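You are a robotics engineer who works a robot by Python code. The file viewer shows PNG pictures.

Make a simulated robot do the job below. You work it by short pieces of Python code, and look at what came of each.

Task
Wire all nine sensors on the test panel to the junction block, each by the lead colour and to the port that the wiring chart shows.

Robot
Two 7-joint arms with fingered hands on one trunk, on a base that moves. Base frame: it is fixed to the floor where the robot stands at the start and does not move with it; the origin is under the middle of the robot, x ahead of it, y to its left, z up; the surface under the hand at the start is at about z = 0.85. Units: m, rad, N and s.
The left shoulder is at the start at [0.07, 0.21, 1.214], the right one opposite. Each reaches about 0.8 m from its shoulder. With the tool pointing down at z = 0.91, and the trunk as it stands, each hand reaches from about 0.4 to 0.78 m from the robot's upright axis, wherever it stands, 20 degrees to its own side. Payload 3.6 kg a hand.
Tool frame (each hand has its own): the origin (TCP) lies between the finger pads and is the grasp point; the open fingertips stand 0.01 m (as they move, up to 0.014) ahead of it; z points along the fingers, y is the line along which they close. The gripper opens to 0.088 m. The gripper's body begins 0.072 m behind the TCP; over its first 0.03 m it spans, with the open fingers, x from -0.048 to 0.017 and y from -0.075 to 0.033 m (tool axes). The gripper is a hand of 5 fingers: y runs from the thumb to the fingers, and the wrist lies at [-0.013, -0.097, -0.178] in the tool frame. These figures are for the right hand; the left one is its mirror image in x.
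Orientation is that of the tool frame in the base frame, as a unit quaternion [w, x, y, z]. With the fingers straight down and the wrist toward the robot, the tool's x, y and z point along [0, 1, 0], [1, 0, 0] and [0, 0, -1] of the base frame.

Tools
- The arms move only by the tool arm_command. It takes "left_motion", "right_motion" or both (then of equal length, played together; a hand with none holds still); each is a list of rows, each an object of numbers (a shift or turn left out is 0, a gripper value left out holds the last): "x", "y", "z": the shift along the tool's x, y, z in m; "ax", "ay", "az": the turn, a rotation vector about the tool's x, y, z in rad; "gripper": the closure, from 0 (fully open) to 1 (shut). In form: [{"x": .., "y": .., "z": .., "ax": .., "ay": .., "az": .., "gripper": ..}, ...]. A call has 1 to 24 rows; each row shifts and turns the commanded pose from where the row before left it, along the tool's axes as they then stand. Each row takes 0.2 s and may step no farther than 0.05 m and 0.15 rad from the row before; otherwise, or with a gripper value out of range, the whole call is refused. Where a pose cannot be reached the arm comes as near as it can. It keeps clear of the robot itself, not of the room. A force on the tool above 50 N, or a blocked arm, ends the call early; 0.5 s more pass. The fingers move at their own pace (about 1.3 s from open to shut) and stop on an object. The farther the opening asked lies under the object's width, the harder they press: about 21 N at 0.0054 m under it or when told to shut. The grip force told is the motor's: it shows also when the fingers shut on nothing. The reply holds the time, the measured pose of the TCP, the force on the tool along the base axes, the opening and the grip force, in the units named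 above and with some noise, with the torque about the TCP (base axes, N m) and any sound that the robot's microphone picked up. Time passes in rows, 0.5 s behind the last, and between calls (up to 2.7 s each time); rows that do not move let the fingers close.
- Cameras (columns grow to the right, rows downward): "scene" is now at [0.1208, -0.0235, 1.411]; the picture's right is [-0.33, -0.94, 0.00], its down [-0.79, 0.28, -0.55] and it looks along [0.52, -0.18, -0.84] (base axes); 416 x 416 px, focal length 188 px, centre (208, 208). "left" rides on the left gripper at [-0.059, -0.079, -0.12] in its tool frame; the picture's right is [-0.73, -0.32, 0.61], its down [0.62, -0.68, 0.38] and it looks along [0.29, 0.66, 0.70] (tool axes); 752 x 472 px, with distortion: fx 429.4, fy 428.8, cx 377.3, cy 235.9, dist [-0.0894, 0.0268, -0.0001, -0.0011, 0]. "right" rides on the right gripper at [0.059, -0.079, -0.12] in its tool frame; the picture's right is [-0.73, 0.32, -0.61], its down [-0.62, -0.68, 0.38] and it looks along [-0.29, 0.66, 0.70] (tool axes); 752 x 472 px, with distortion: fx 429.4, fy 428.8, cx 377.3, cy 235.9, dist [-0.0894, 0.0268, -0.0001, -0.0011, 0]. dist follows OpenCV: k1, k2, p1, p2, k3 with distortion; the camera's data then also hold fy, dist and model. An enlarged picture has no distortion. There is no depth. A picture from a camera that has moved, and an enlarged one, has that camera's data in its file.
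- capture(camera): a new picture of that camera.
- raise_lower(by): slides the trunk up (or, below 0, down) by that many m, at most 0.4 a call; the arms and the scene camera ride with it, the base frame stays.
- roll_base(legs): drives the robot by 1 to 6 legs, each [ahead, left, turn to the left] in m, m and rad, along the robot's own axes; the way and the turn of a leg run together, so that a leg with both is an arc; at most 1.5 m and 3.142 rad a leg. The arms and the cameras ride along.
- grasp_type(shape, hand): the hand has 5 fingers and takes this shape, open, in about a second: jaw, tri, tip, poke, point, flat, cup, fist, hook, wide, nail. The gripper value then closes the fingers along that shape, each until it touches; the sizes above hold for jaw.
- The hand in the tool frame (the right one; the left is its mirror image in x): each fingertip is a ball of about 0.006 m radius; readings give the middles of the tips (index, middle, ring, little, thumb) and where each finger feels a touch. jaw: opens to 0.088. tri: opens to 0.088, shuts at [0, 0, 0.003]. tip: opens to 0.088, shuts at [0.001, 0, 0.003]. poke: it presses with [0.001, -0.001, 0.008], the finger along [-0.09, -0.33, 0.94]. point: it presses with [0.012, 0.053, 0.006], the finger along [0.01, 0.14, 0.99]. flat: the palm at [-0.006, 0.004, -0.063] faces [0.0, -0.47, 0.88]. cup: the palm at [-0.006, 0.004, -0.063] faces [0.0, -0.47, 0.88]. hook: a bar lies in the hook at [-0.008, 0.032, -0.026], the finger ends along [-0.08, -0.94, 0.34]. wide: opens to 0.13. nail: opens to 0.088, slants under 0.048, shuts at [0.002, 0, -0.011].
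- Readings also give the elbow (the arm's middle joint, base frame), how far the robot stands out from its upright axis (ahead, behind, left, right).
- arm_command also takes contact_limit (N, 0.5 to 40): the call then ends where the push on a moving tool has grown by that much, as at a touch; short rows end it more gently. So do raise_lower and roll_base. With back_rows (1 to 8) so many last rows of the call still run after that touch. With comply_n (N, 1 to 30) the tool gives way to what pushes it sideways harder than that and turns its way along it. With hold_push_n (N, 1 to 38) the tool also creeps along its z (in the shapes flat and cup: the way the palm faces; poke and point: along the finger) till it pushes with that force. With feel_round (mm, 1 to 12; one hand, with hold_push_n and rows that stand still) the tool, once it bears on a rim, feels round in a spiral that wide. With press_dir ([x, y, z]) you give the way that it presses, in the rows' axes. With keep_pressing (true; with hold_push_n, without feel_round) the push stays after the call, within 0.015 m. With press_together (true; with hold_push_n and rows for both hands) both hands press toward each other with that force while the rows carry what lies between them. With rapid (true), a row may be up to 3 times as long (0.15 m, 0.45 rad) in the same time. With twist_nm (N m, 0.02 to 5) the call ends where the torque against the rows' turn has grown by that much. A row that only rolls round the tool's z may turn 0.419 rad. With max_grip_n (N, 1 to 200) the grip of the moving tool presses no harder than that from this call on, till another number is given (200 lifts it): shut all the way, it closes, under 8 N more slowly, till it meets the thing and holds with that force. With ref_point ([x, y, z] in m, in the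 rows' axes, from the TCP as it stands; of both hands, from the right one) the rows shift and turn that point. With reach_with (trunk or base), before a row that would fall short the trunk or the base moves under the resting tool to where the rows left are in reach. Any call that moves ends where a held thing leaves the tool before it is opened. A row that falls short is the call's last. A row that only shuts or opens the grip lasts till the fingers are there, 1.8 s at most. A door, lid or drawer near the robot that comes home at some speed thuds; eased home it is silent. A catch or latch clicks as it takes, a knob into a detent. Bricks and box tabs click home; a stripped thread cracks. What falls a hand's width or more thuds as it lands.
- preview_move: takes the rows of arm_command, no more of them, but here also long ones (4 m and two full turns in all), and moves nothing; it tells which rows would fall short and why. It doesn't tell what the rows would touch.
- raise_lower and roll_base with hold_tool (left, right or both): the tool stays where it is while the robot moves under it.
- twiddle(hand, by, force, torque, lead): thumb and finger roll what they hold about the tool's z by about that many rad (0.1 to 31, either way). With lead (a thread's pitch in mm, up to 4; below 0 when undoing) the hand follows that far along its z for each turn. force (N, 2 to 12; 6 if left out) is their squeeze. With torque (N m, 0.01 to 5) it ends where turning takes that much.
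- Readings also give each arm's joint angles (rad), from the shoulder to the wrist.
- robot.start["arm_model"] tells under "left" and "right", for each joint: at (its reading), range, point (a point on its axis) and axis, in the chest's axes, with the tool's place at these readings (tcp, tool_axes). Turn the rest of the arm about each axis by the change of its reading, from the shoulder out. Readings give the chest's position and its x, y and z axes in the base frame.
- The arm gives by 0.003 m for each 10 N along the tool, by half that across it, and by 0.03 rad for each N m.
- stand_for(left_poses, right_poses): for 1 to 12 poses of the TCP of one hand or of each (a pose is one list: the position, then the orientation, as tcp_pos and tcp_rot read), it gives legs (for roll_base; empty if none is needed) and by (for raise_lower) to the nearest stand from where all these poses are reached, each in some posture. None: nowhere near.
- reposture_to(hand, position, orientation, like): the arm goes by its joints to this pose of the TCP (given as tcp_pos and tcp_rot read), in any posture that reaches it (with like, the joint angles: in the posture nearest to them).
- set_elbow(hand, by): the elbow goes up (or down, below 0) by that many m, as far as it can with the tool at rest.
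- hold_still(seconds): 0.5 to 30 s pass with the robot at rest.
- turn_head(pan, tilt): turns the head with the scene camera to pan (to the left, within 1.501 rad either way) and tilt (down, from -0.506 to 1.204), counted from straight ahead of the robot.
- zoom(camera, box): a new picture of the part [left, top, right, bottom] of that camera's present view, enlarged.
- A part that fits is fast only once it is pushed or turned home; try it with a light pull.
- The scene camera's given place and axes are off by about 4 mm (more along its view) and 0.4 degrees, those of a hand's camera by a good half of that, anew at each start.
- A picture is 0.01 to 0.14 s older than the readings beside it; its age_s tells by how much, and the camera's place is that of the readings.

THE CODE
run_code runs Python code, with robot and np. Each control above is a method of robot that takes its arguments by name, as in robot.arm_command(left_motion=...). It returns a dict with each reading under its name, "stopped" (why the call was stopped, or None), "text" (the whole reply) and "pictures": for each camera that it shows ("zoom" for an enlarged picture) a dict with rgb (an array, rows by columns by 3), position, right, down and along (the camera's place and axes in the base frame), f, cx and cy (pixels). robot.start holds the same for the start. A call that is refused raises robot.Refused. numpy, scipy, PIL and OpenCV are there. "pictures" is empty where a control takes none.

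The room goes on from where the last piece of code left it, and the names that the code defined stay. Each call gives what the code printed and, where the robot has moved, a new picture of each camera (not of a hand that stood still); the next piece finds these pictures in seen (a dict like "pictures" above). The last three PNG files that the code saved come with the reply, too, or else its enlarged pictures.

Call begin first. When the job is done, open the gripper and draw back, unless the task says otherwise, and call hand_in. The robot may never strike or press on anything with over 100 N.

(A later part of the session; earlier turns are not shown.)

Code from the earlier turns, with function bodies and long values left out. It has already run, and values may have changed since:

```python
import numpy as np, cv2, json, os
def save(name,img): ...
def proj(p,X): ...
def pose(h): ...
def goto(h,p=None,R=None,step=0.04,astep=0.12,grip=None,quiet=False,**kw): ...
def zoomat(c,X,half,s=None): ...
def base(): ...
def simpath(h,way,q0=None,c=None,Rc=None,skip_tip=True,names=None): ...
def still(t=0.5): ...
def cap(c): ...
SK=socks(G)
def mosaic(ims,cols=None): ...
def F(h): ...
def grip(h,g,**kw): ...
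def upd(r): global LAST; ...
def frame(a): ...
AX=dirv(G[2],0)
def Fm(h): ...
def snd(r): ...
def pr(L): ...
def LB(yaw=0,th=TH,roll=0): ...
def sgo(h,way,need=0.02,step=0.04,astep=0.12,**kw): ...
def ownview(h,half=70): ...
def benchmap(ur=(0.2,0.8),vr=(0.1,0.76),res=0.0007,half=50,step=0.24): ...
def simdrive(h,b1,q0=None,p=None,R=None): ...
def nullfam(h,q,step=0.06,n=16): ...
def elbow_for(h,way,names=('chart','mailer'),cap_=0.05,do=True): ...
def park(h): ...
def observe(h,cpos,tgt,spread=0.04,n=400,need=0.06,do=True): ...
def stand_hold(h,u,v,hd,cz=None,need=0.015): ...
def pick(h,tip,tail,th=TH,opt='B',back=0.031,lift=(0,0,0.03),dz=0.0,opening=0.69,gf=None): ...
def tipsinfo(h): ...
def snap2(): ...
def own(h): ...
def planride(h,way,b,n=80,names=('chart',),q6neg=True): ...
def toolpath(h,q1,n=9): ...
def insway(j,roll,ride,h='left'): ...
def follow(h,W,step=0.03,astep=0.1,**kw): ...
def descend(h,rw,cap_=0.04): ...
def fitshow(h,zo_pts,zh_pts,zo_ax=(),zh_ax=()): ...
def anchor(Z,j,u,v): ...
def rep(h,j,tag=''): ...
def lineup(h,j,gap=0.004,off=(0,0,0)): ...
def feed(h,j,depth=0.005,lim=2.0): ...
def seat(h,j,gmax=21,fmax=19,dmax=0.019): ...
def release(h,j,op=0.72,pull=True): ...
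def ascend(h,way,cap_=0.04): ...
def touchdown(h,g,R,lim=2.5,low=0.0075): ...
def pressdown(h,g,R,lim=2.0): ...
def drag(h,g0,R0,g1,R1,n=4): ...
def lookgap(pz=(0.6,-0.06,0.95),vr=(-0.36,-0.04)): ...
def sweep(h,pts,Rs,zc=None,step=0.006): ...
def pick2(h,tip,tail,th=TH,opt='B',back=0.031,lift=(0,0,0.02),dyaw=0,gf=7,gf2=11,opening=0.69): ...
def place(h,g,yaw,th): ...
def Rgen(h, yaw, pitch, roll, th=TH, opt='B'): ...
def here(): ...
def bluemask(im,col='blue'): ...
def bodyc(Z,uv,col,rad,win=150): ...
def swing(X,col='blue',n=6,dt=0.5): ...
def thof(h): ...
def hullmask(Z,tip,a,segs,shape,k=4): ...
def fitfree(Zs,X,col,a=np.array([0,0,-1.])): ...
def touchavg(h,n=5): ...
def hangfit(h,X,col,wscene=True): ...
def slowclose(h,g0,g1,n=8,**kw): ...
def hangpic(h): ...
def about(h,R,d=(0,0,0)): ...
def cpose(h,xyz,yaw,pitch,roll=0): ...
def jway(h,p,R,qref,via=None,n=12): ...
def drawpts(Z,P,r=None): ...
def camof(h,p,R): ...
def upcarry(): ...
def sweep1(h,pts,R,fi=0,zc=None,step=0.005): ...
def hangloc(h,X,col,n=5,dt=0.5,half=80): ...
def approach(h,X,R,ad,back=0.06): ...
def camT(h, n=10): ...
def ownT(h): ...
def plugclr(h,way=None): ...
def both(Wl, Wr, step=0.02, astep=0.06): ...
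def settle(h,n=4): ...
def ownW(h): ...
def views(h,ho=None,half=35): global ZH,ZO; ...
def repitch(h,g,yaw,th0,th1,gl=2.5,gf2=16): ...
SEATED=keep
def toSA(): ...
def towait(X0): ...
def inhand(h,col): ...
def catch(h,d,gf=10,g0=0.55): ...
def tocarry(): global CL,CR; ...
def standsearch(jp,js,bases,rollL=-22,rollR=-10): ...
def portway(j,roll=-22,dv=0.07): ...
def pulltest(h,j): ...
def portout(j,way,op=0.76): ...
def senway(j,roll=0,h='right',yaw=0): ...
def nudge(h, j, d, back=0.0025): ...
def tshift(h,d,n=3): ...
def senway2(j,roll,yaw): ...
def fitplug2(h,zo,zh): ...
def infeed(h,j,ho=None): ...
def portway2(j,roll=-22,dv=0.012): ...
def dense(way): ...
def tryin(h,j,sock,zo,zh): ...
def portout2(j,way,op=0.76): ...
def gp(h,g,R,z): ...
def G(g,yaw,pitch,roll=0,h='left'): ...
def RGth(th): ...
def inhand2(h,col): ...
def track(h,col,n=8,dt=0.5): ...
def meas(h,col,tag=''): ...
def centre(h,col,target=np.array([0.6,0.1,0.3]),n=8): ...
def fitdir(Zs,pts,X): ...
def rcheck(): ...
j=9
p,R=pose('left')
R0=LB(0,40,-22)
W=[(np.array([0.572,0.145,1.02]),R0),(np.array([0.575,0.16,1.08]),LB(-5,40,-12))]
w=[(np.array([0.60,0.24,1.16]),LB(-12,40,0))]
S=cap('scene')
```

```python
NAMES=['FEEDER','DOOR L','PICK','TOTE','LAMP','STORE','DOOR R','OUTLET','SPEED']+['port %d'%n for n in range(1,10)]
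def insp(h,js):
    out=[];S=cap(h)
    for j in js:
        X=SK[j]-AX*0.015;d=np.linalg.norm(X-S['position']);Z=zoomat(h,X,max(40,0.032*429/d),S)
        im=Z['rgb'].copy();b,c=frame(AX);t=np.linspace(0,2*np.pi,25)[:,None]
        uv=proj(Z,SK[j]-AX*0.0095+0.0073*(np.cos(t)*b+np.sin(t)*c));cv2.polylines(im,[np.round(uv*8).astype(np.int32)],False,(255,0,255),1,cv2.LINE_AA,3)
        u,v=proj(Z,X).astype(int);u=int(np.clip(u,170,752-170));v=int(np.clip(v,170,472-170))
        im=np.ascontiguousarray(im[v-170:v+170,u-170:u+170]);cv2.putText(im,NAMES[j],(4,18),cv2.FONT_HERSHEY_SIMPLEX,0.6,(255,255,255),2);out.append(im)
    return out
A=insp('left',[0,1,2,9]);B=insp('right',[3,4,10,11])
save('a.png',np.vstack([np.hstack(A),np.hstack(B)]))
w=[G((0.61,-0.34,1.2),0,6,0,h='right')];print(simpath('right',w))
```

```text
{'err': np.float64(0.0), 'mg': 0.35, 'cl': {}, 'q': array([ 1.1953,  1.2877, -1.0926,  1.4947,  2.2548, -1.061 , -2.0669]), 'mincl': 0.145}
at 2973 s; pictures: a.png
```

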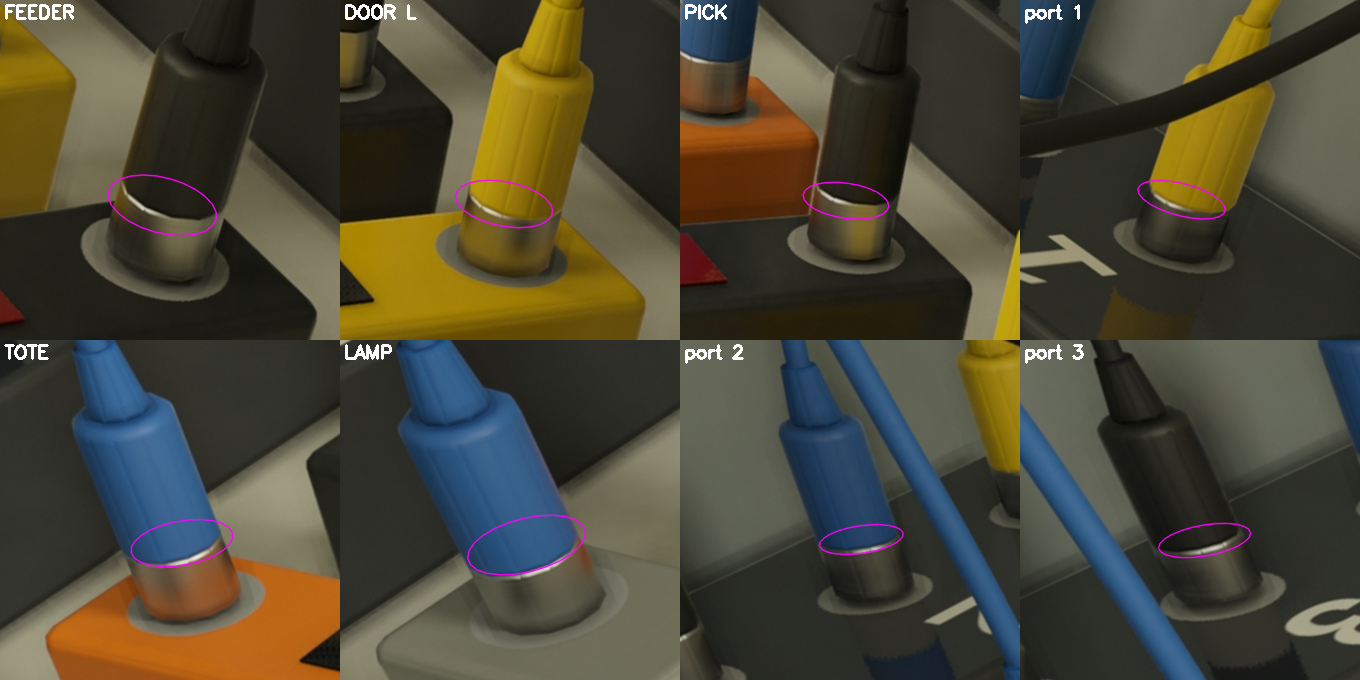

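```python
sgo('right',[G((0.62,-0.16,1.18),0,4,0,h='right')],step=0.03);still();A=insp('right',[2,3,12,1])
sgo('right',[G((0.62,-0.31,1.19),0,4,0,h='right')],step=0.03);still();B=insp('right',[4,5,13,14])
w=[G((0.62,-0.43,1.17),0,4,0,h='right')];print(simpath('right',w));sgo('right',w,step=0.03);still();C=insp('right',[6,7,15,16])
save('a.png',np.vstack([np.hstack(A),np.hstack(B),np.hstack(C)]))
w=[G((0.60,-0.48,1.17),-8,4,0,h='right')];s=simpath('right',w);print(s)
if s['err']<0.003: sgo('right',w,step=0.03)
still();D=insp('right',[8,7,17,16]);save('b.png',np.hstack(D))
```

```text
right at [ 0.6139 -0.1603  1.1817] err 0.0044 0.008 F [ 0.3207 -0.1649 -0.1   ] elbow [ 0.2384 -0.3897  1.2969]
   q [ 1.223  1.159 -1.215  1.972  1.763 -0.738 -1.393] clr {}
right at [ 0.6206 -0.3081  1.1886] err 0.0042 0.009 F [ 0.0387  0.136  -0.7   ] elbow [ 0.2116 -0.393   1.2999]
   q [ 1.129  1.232 -1.04   1.553  2.162 -1.021 -1.96 ] clr {}
{'err': np.float64(0.0001), 'mg': 0.07, 'cl': {}, 'q': array([ 1.182 ,  1.1117, -1.0071,  0.9722,  2.2279, -1.3465, -2.3251]), 'mincl': 0.135}
right at [ 0.6178 -0.4284  1.172 ] err 0.0007 0.002 F [-0.6603 -0.2531  1.    ] elbow [ 0.2437 -0.3864  1.2936]
   q [ 1.168  1.126 -0.997  0.998  2.229 -1.34  -2.318] clr {}
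{'err': np.float64(0.0), 'mg': 0.09, 'cl': {}, 'q': array([ 1.1593,  1.1652, -0.9878,  0.9131,  2.2346, -1.3121, -2.3194]), 'mincl': 0.142}
right at [ 0.598  -0.4793  1.1738] err 0.0020 0.004 F [ 0.5152 -0.5144  0.    ] elbow [ 0.2284 -0.3933  1.2936]
   q [ 1.155  1.183 -0.963  0.942  2.227 -1.316 -2.299] clr {}
at 2981 s; pictures: scene, right, a.png, b.png
```

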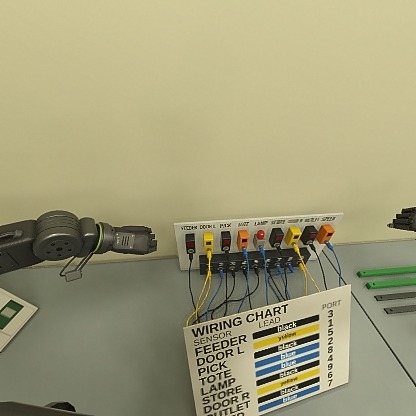

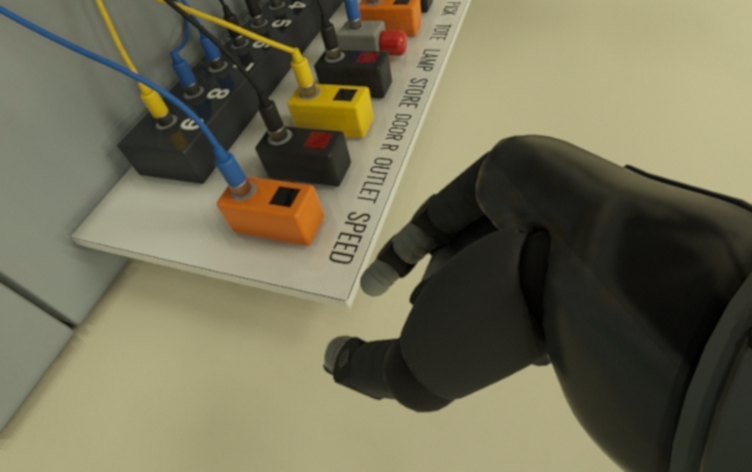

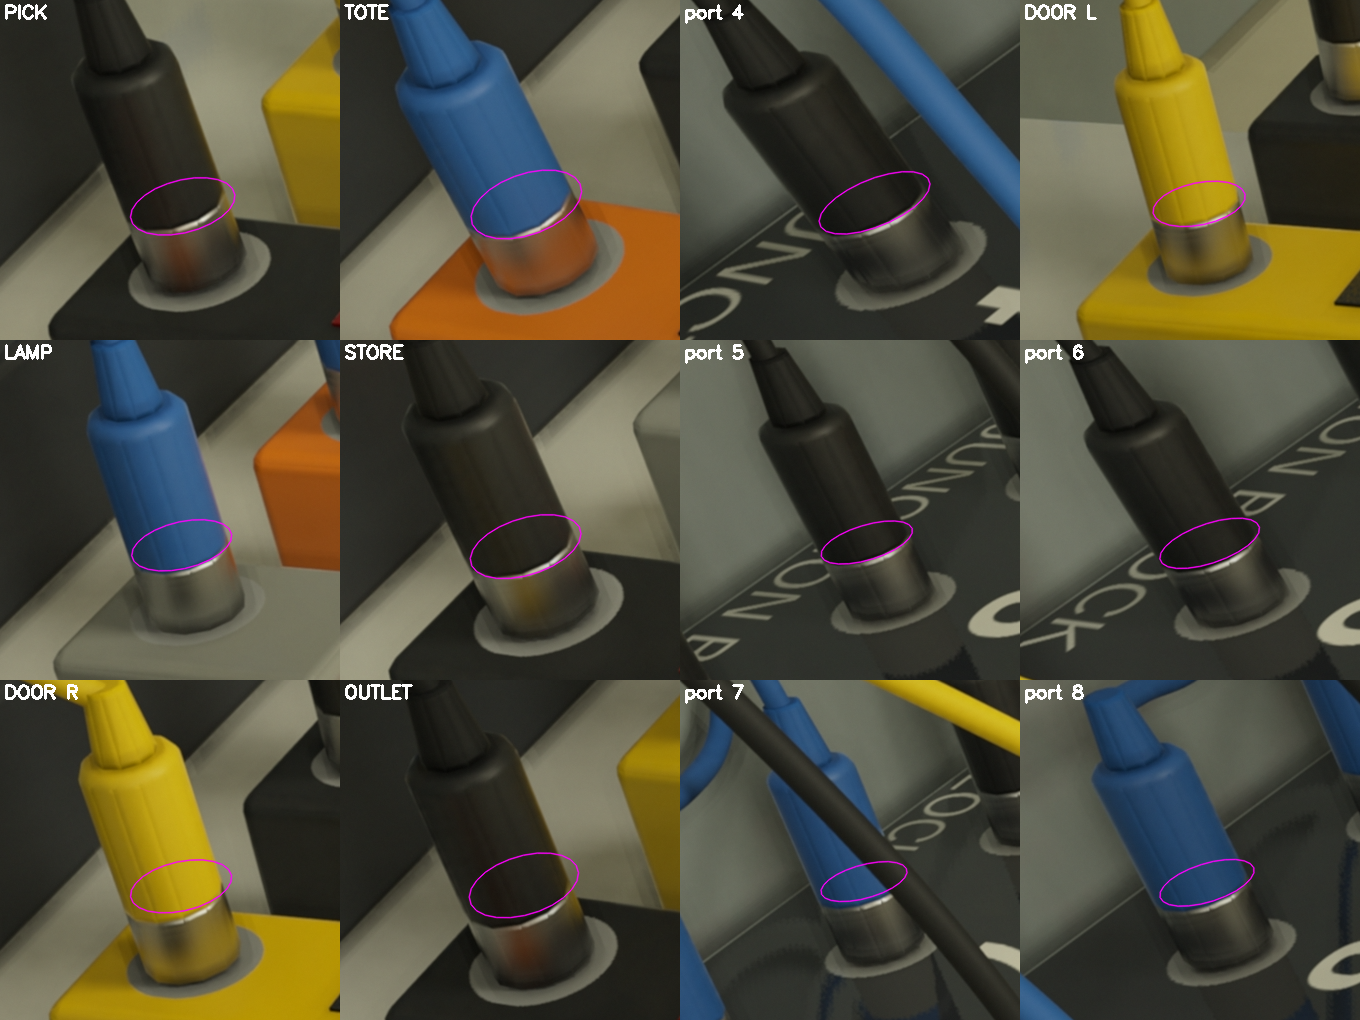

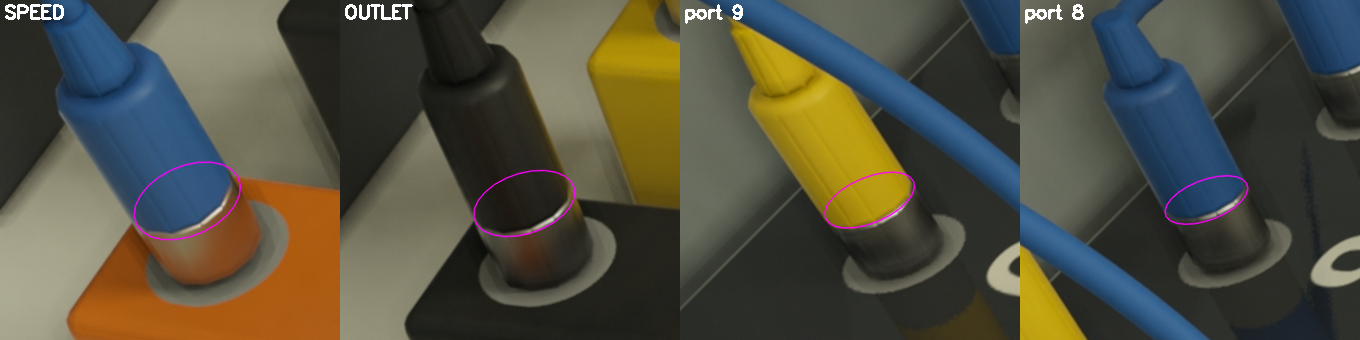

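```python
def insp2(h,js,mm=0.017):
    out=[];S=cap(h)
    for j in js:
        X=SK[j]-AX*0.005;d=np.linalg.norm(X-S['position']);Z=zoomat(h,X,max(30,mm*429/d),S)
        im=Z['rgb'].copy();b,c=frame(AX);t=np.linspace(0,2*np.pi,49)[:,None]
        for s_,r_,col in((0.0095,0.0071,(255,0,255)),(0,0.010,(0,255,0))):
            uv=proj(Z,SK[j]-AX*s_+r_*(np.cos(t)*b+np.sin(t)*c))
            for q_ in uv[::2]: cv2.circle(im,tuple(int(round(x)) for x in q_),1,col,-1)
        u,v=proj(Z,X).astype(int);u=int(np.clip(u,230,752-230))
        im=np.ascontiguousarray(im[:,u-230:u+230]);cv2.putText(im,NAMES[j],(4,18),cv2.FONT_HERSHEY_SIMPLEX,0.6,(255,255,255),2);out.append(im)
    return out
for pos,yaw in(((0.67,-0.47,1.16),-12),((0.68,-0.44,1.2),-10),((0.66,-0.46,1.18),-15)):
    w=[G(pos,yaw,0,0,h='right')];S=camof('right',*w[0]);print(pos,simpath('right',w,skip_tip=False),S['position'],proj(S,SK[8]),proj(S,SK[6]))
```

```text
(0.67, -0.47, 1.16) {'err': np.float64(0.0002), 'mg': 0.04, 'cl': {}, 'q': array([ 1.363 ,  0.8513, -1.0397,  0.4886,  2.0594, -1.3726, -2.2982]), 'mincl': 0.062} [ 0.5324 -0.5205  1.2161] [204.9861 133.0623] [285.5873  20.9138]
(0.68, -0.44, 1.2) {'err': np.float64(0.0001), 'mg': 0.05, 'cl': {}, 'q': array([ 1.3976,  0.8926, -1.0439,  0.6786,  2.0365, -1.3638, -2.1496]), 'mincl': 0.085} [ 0.5443 -0.4953  1.2561] [122.6791 158.1516] [222.9142  43.3469]
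(0.66, -0.46, 1.18) {'err': np.float64(0.0001), 'mg': 0.12, 'cl': {}, 'q': array([ 1.3051,  0.9989, -1.0333,  0.8131,  2.0622, -1.259 , -2.0932]), 'mincl': 0.08} [ 0.52   -0.5032  1.2361] [177.5123 149.5343] [257.738   28.4447]
at 2981 s; pictures: none, as the robot has not moved
```

```python
w=[G((0.66,-0.46,1.18),-15,0,0,h='right')];sgo('right',w,step=0.02);still()
save('a.png',np.hstack(insp2('right',[8,7,6])))
```

```text
right at [ 0.6593 -0.4571  1.1803] err 0.0024 0.002 F [-0.4666  0.427   0.8   ] elbow [ 0.2787 -0.374   1.2982]
   q [ 1.285  1.012 -1.007  0.846  2.051 -1.258 -2.08 ] clr {}
at 2983 s; pictures: scene, right, a.png
```

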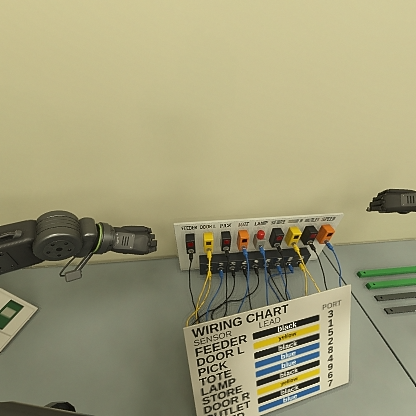

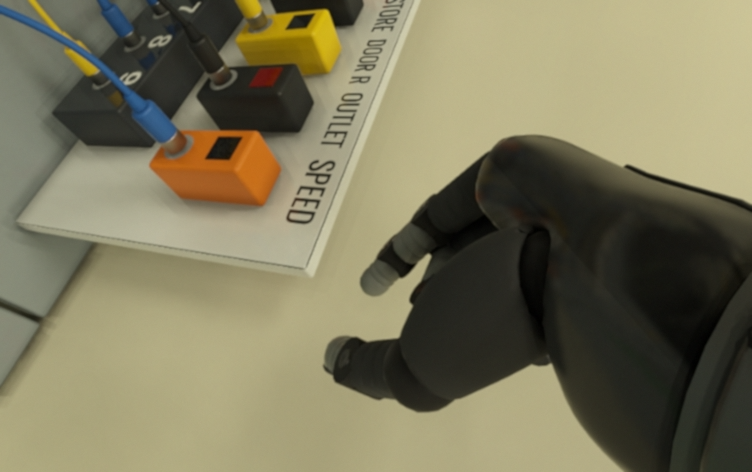

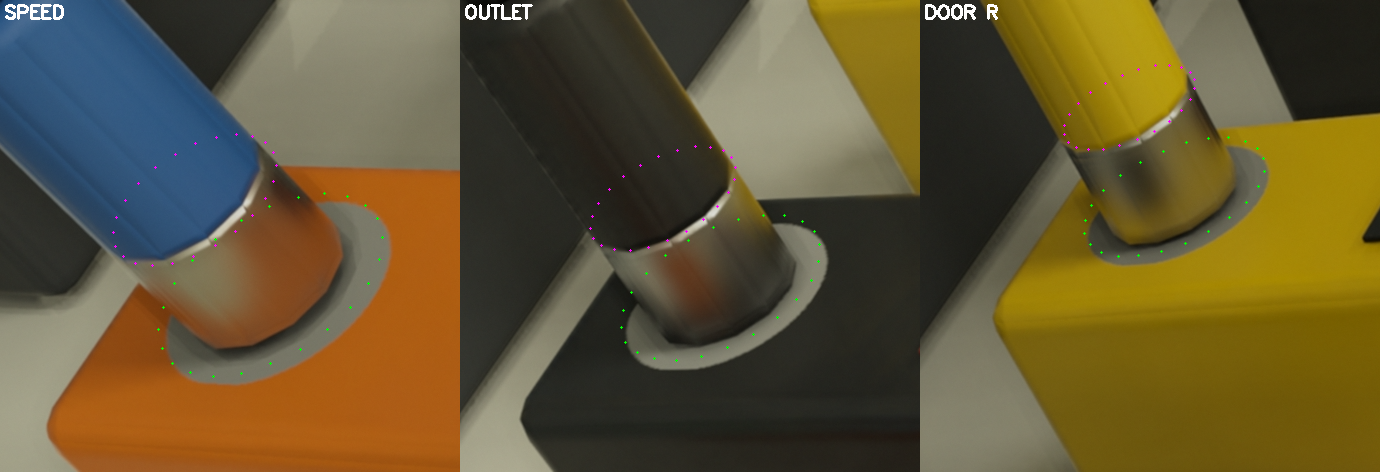

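```python
sgo('right',[G((0.62,-0.43,1.17),0,4,0,h='right')],step=0.03);still();A=insp2('right',[17,16,14])
sgo('right',[G((0.62,-0.36,1.18),0,4,0,h='right')],step=0.03);still();A2=insp2('right',[15,5,4])
sgo('right',[G((0.62,-0.25,1.18),0,4,0,h='right')],step=0.03);still();B=insp2('right',[13,12,3])
sgo('right',[G((0.62,-0.14,1.18),0,4,0,h='right')],step=0.03);still();C=insp2('right',[2,11,10])
sgo('right',[G((0.62,-0.04,1.18),0,4,0,h='right')],step=0.03);still();D=insp2('right',[1,0,9])
save('a.png',np.vstack([np.hstack(A),np.hstack(A2)]));save('b.png',np.vstack([np.hstack(B),np.hstack(C)]));save('c.png',np.hstack(D))
```

```text
right at [ 0.6176 -0.4283  1.1737] err 0.0020 0.007 F [ 0.0882 -0.9809  0.2   ] elbow [ 0.2463 -0.3854  1.2895]
   q [ 1.178  1.131 -0.988  1.005  2.222 -1.349 -2.307] clr {}
right at [ 0.6195 -0.3611  1.1821] err 0.0025 0.003 F [-0.4369 -0.2432  0.2   ] elbow [ 0.2166 -0.3942  1.2915]
   q [ 1.103  1.213 -0.972  1.363  2.201 -1.152 -2.098] clr {}
right at [ 0.6179 -0.2465  1.1827] err 0.0026 0.003 F [-0.4278  0.563   0.1   ] elbow [ 0.2123 -0.3964  1.2935]
   q [ 1.136  1.236 -1.073  1.765  2.039 -0.887 -1.751] clr {}
right at [ 0.6174 -0.1393  1.1816] err 0.0009 0.007 F [-0.4764  0.6504  0.6   ] elbow [ 0.2475 -0.3826  1.2864]
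   q [ 1.182  1.117 -1.159  2.007  1.665 -0.752 -1.29 ] clr {}
right at [ 0.6191 -0.039   1.1818] err 0.0010 0.006 F [-0.2621 -0.1459 -0.4   ] elbow [ 0.3123 -0.3537  1.2738]
   q [ 1.246  0.89  -1.244  2.103  1.283 -0.78  -0.841] clr {}
at 2992 s; pictures: scene, right, a.png, b.png, c.png
```

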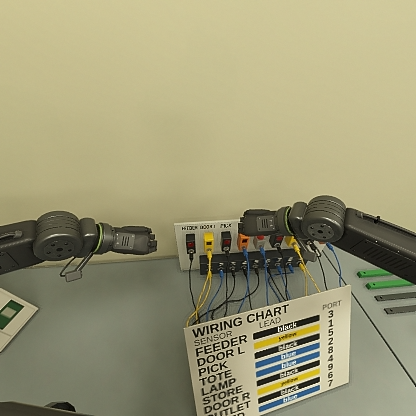

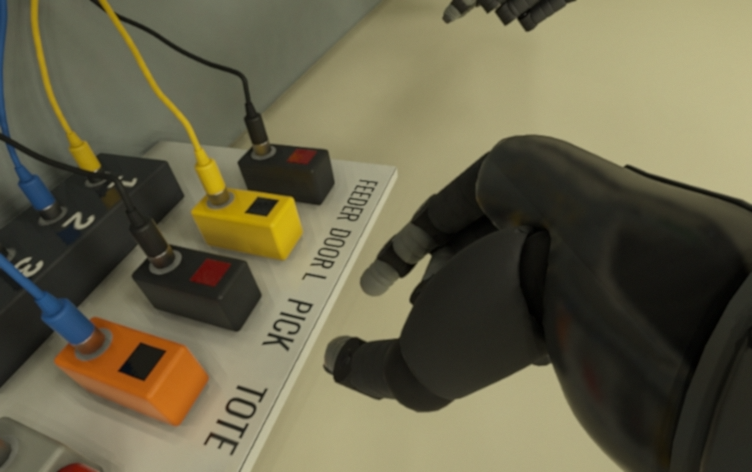

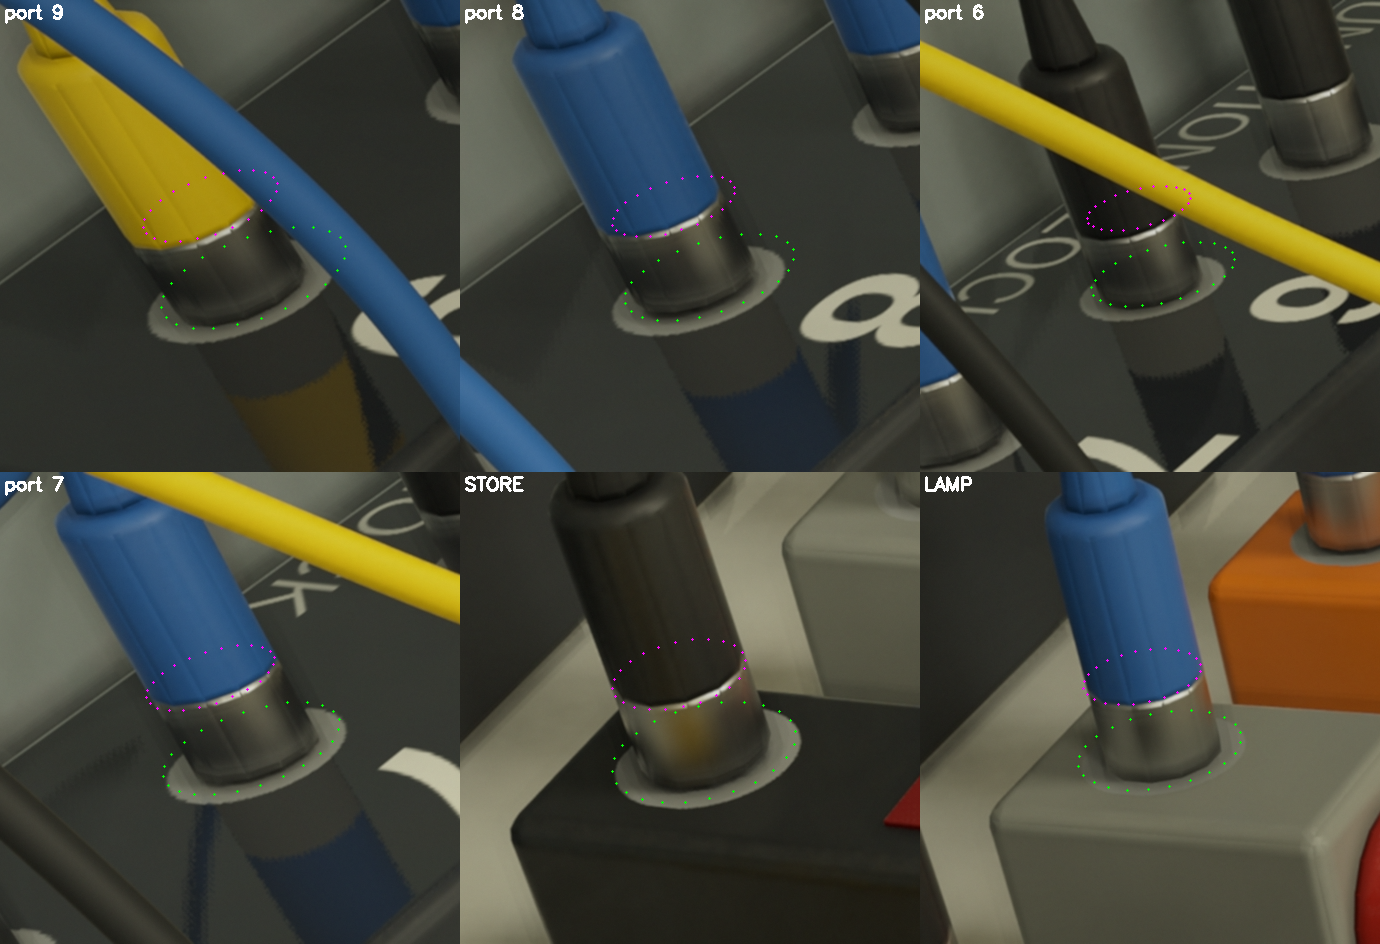

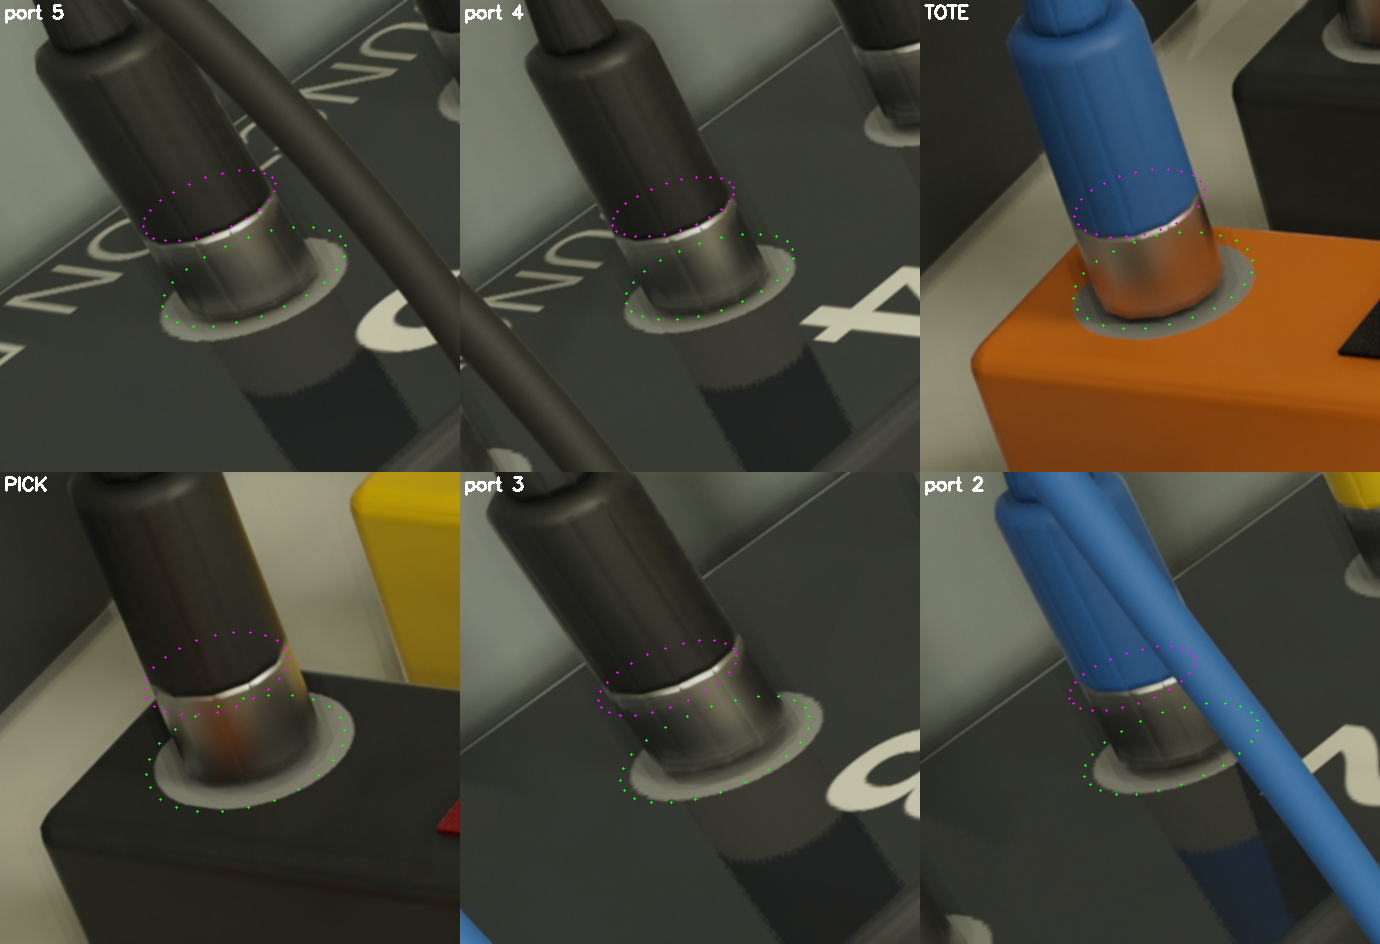

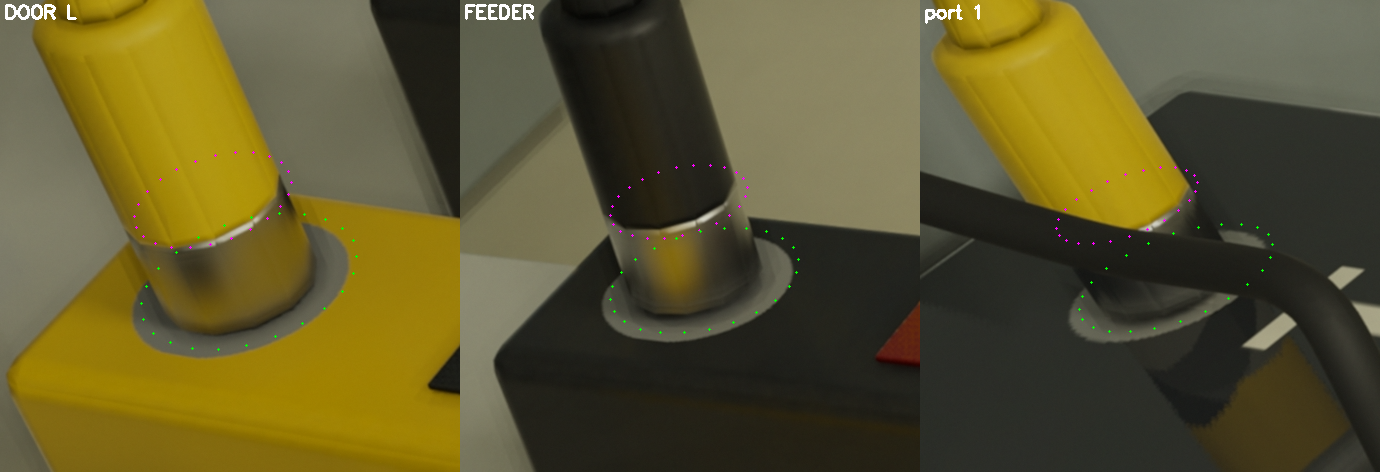

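```python
r=robot.hold_still(seconds=0.5)
print(r['text'])
from PIL import Image
p=robot.capture(camera='scene')['pictures']['scene']
Image.fromarray(p['rgb']).resize((832,832)).save('/tmp/sc_now.png')
```

```text
time_s: 2992.5
left_tcp_pos: [0.641, -0.0849, 1.1595]
left_tcp_rot: [0.118, 0.88, -0.331, 0.321]
left_force: [-0.3, 0.0, 0.0]
left_mean force: [0.09, 0.06, 0.09]
left_wrist_torque: [-0.01, 0.0, 0.03]
left_width: 0.0181
left_gripper_force: 0.1
left_shape: tip
left_fingertips: [[-0.0003, 0.0159, 0.0039], [0.006, -0.0031, -0.0399], [0.0206, -0.0059, -0.0456], [0.0292, -0.0075, -0.0525], [0.0002, -0.0163, 0.0031]]
left_joint angles: [1.742, 1.491, -1.868, 2.393, 1.417, -0.567, -0.866]
left_elbow: [0.6091, 0.3501, 1.3346]
right_tcp_pos: [0.5223, -0.3353, 1.1817]
right_tcp_rot: [0.365, 0.231, 0.897, -0.094]
right_force: [-0.3, 0.6, -0.3]
right_mean force: [-0.27, -0.11, 0.2]
right_wrist_torque: [-0.07, -0.01, -0.03]
right_width: 0.0211
right_gripper_force: 0.1
right_shape: tip
right_fingertips: [[0.0001, 0.0158, 0.004], [-0.008, -0.003, -0.0397], [-0.0203, -0.0056, -0.0459], [-0.0295, -0.006, -0.0525], [-0.0001, -0.0173, 0.0028]]
right_joint angles: [1.244, 0.89, -1.243, 2.101, 1.285, -0.78, -0.843]
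right_elbow: [0.1009, -0.4609, 1.2738]
trunk travel left (down, up): [-0.87, 0.07]
robot x, y, heading: [0.1789, 0.042, -0.727]
stands out: [0.526, 0.267, 0.581, 0.5]
chest position: [0.1809, 0.0449, 1.3352]
chest axes: [[0.7502, -0.6613, -0.0022], [0.6613, 0.7502, -0.0005], [0.002, -0.0011, 1.0]]
head pan, tilt: [0.122, 0.7]
at 2992 s; pictures: scene, sc_now.png
```

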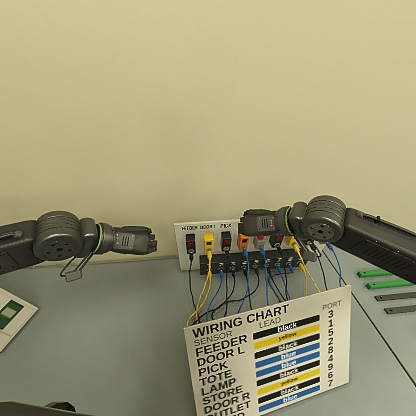

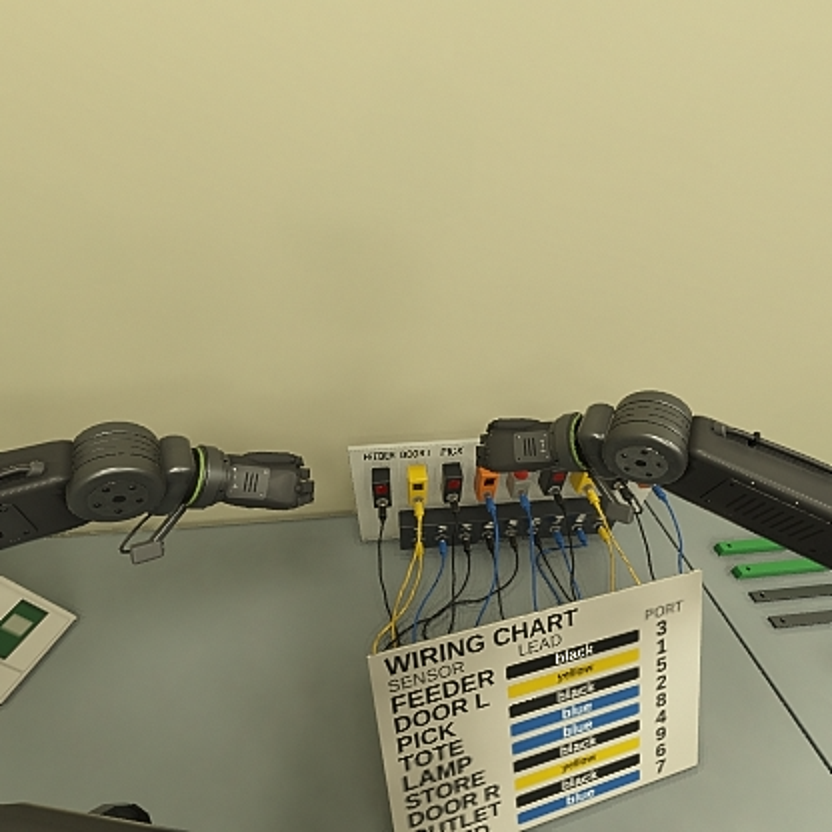

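```python
toSA()
print(base(), pose('left')[0], pose('right')[0])
p=robot.capture(camera='scene')['pictures']['scene']
Image.fromarray(p['rgb']).resize((832,832)).save('/tmp/sc_now.png')
```

```text
left at [0.6001 0.2371 1.2616] err 0.0021 0.002 F [ 0.6899 -0.4171 -0.8   ] elbow [0.3664 0.6003 1.3539]
   q [ 1.909  1.47  -1.635  2.368  1.73  -0.829 -0.876] clr {}
right at [ 0.6102 -0.0385  1.2608] err 0.0009 0.006 F [-0.7963 -0.2143 -0.8   ] elbow [ 0.3178 -0.3562  1.3093]
   q [ 1.395  0.883 -1.145  2.115  1.445 -0.929 -0.81 ] clr {}
left q1 [ 1.3979  1.1303 -1.1166  2.0952  1.3545 -0.8744 -0.762 ] sim {'err': np.float64(0.0002), 'mg': 0.17, 'cl': {}, 'q': array([ 1.8814,  1.1648, -1.6852,  2.0947,  1.4269, -0.6688, -0.709 ]), 'mincl': 0.065} score 0.065 hands 0.25..0.27 zmin 1.31
right q1 [ 1.2103  1.2359 -0.9021  1.9372  1.9738 -0.9574 -1.5383] sim {'err': np.float64(0.0), 'mg': 0.41, 'cl': {}, 'q': array([ 1.2721,  1.2503, -0.9789,  1.937 ,  1.9977, -0.9339, -1.5511]), 'mincl': 0.159} score 0.159 hands 0.29..0.44 zmin 1.31
right at [ 0.5958 -0.1997  1.3321] err 0.0019
   q [ 1.236  1.253 -0.937  1.953  1.981 -0.934 -1.531] clr {}
left at [0.7027 0.1871 1.3322] err 0.0004
   q [ 1.869  1.178 -1.672  2.11   1.417 -0.67  -0.703] clr {'wall': (0.065, 17)}
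base [-0.0546  0.1142 12.255 ] chest [-0.0546  0.112   1.3858]
stand [-0.0546  0.1142 12.255 ] 1.3858 clear (0.068, 'wall')
[-0.0545  0.1141 12.255 ] [0.4366 0.4026 1.3335] [0.5013 0.0063 1.3315]
at 3008 s; pictures: scene, right, left, sc_now.png
```

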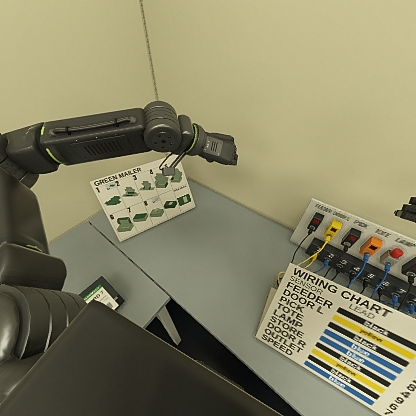

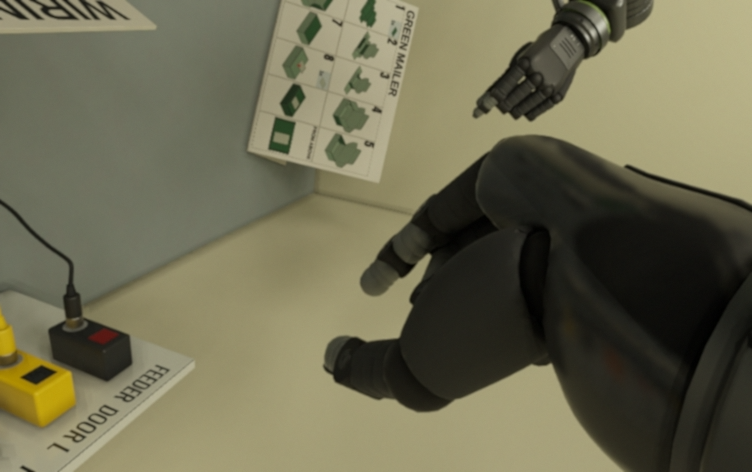

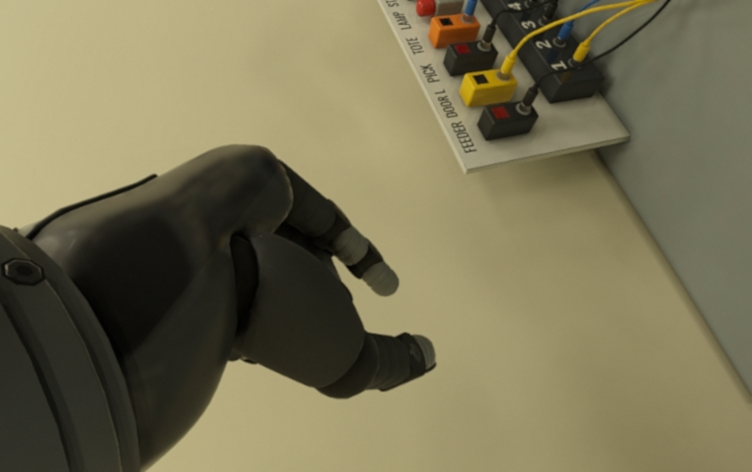

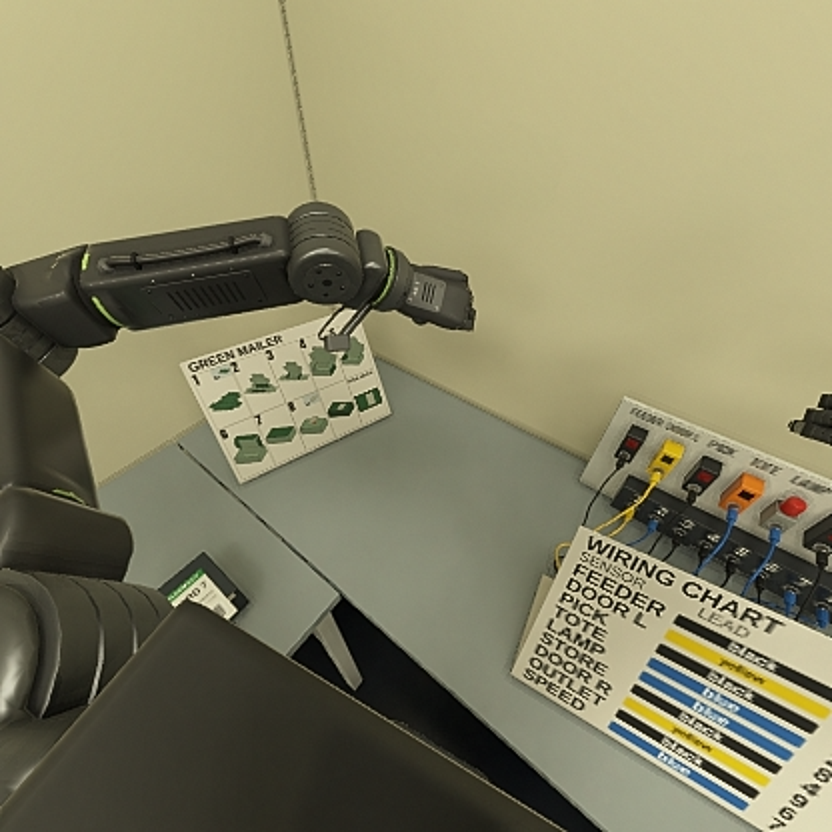

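```python
r=upd(robot.arm_command(left_motion=[{'gripper':0.0}],right_motion=[{'gripper':0.0}]))
print(r['left_width'],r['right_width'],r['stopped'])
upd(robot.turn_head(pan=-0.45,tilt=0.7))
s=cap('scene')
save('/tmp/f0.png',np.array(Image.fromarray(s['rgb']).resize((832,832))))
z1=zoomat('scene',np.array([0.43,-0.05,0.99]),85,s)
z2=zoomat('scene',np.mean(SK,axis=0) if not isinstance(SK,dict) else np.mean(list(SK.values()),axis=0),65,s)
save('/tmp/f1.png',z1['rgb']);save('/tmp/f2.png',z2['rgb'])
print('chart top edge expected at',proj(s,np.array([0.411,0.152,1.116])),proj(s,np.array([0.478,-0.252,1.116])))
```

```text
0.0826 0.0775 None
chart top edge expected at [163.9531 268.9523] [275.6006 229.6704]
at 3015 s; pictures: scene, right, left, f0.png, f1.png, f2.png
```

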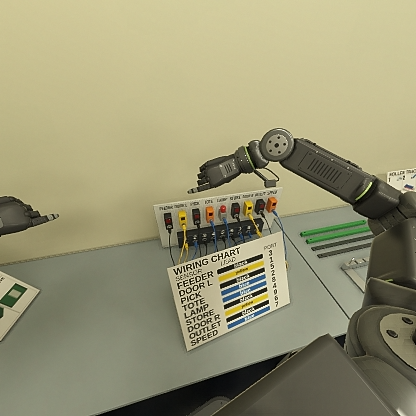

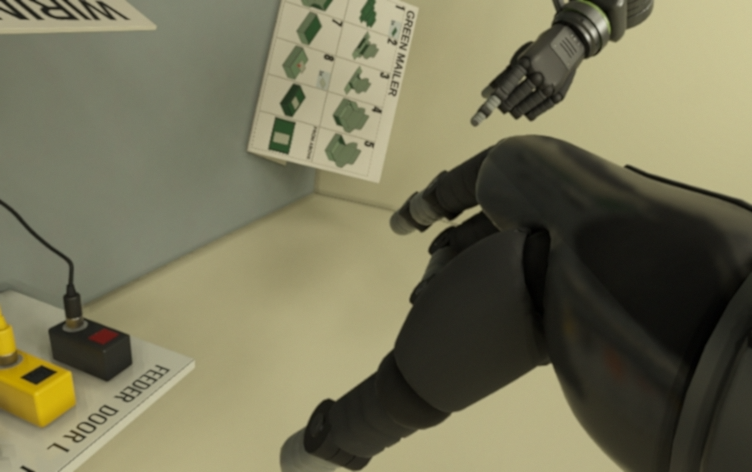

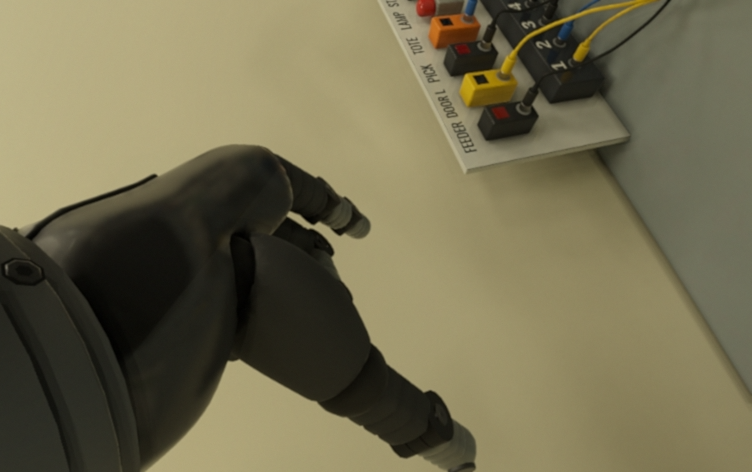

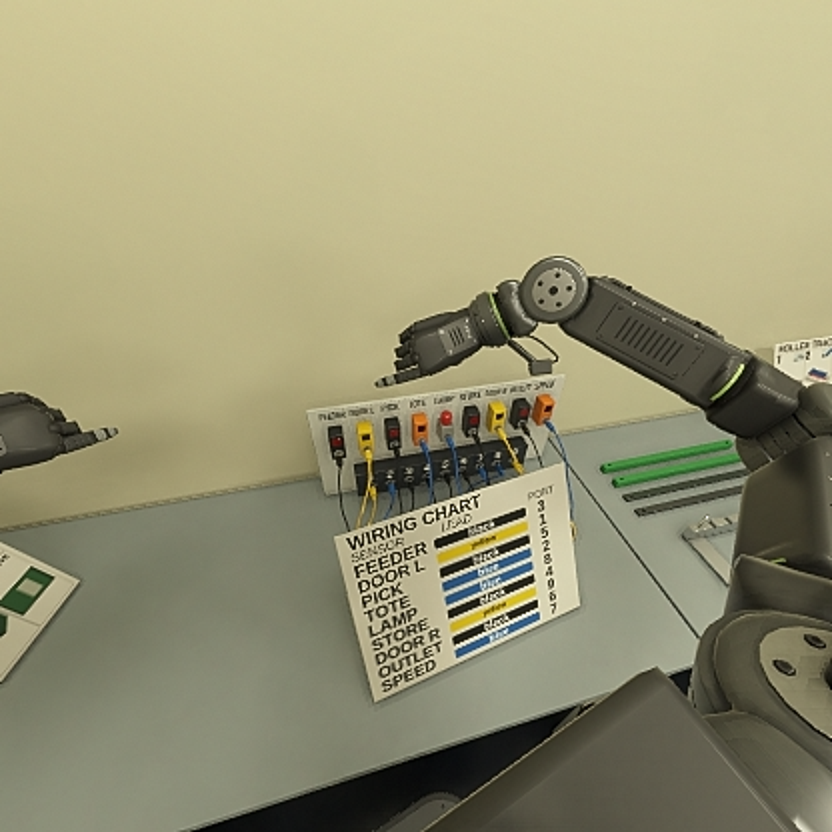

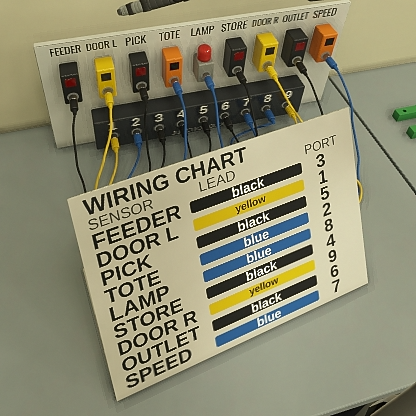

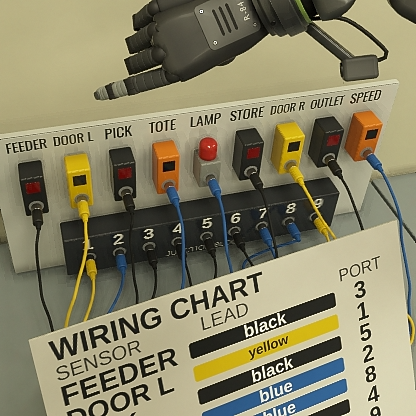

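Request:
hand_in()

```text
Handed in.
```

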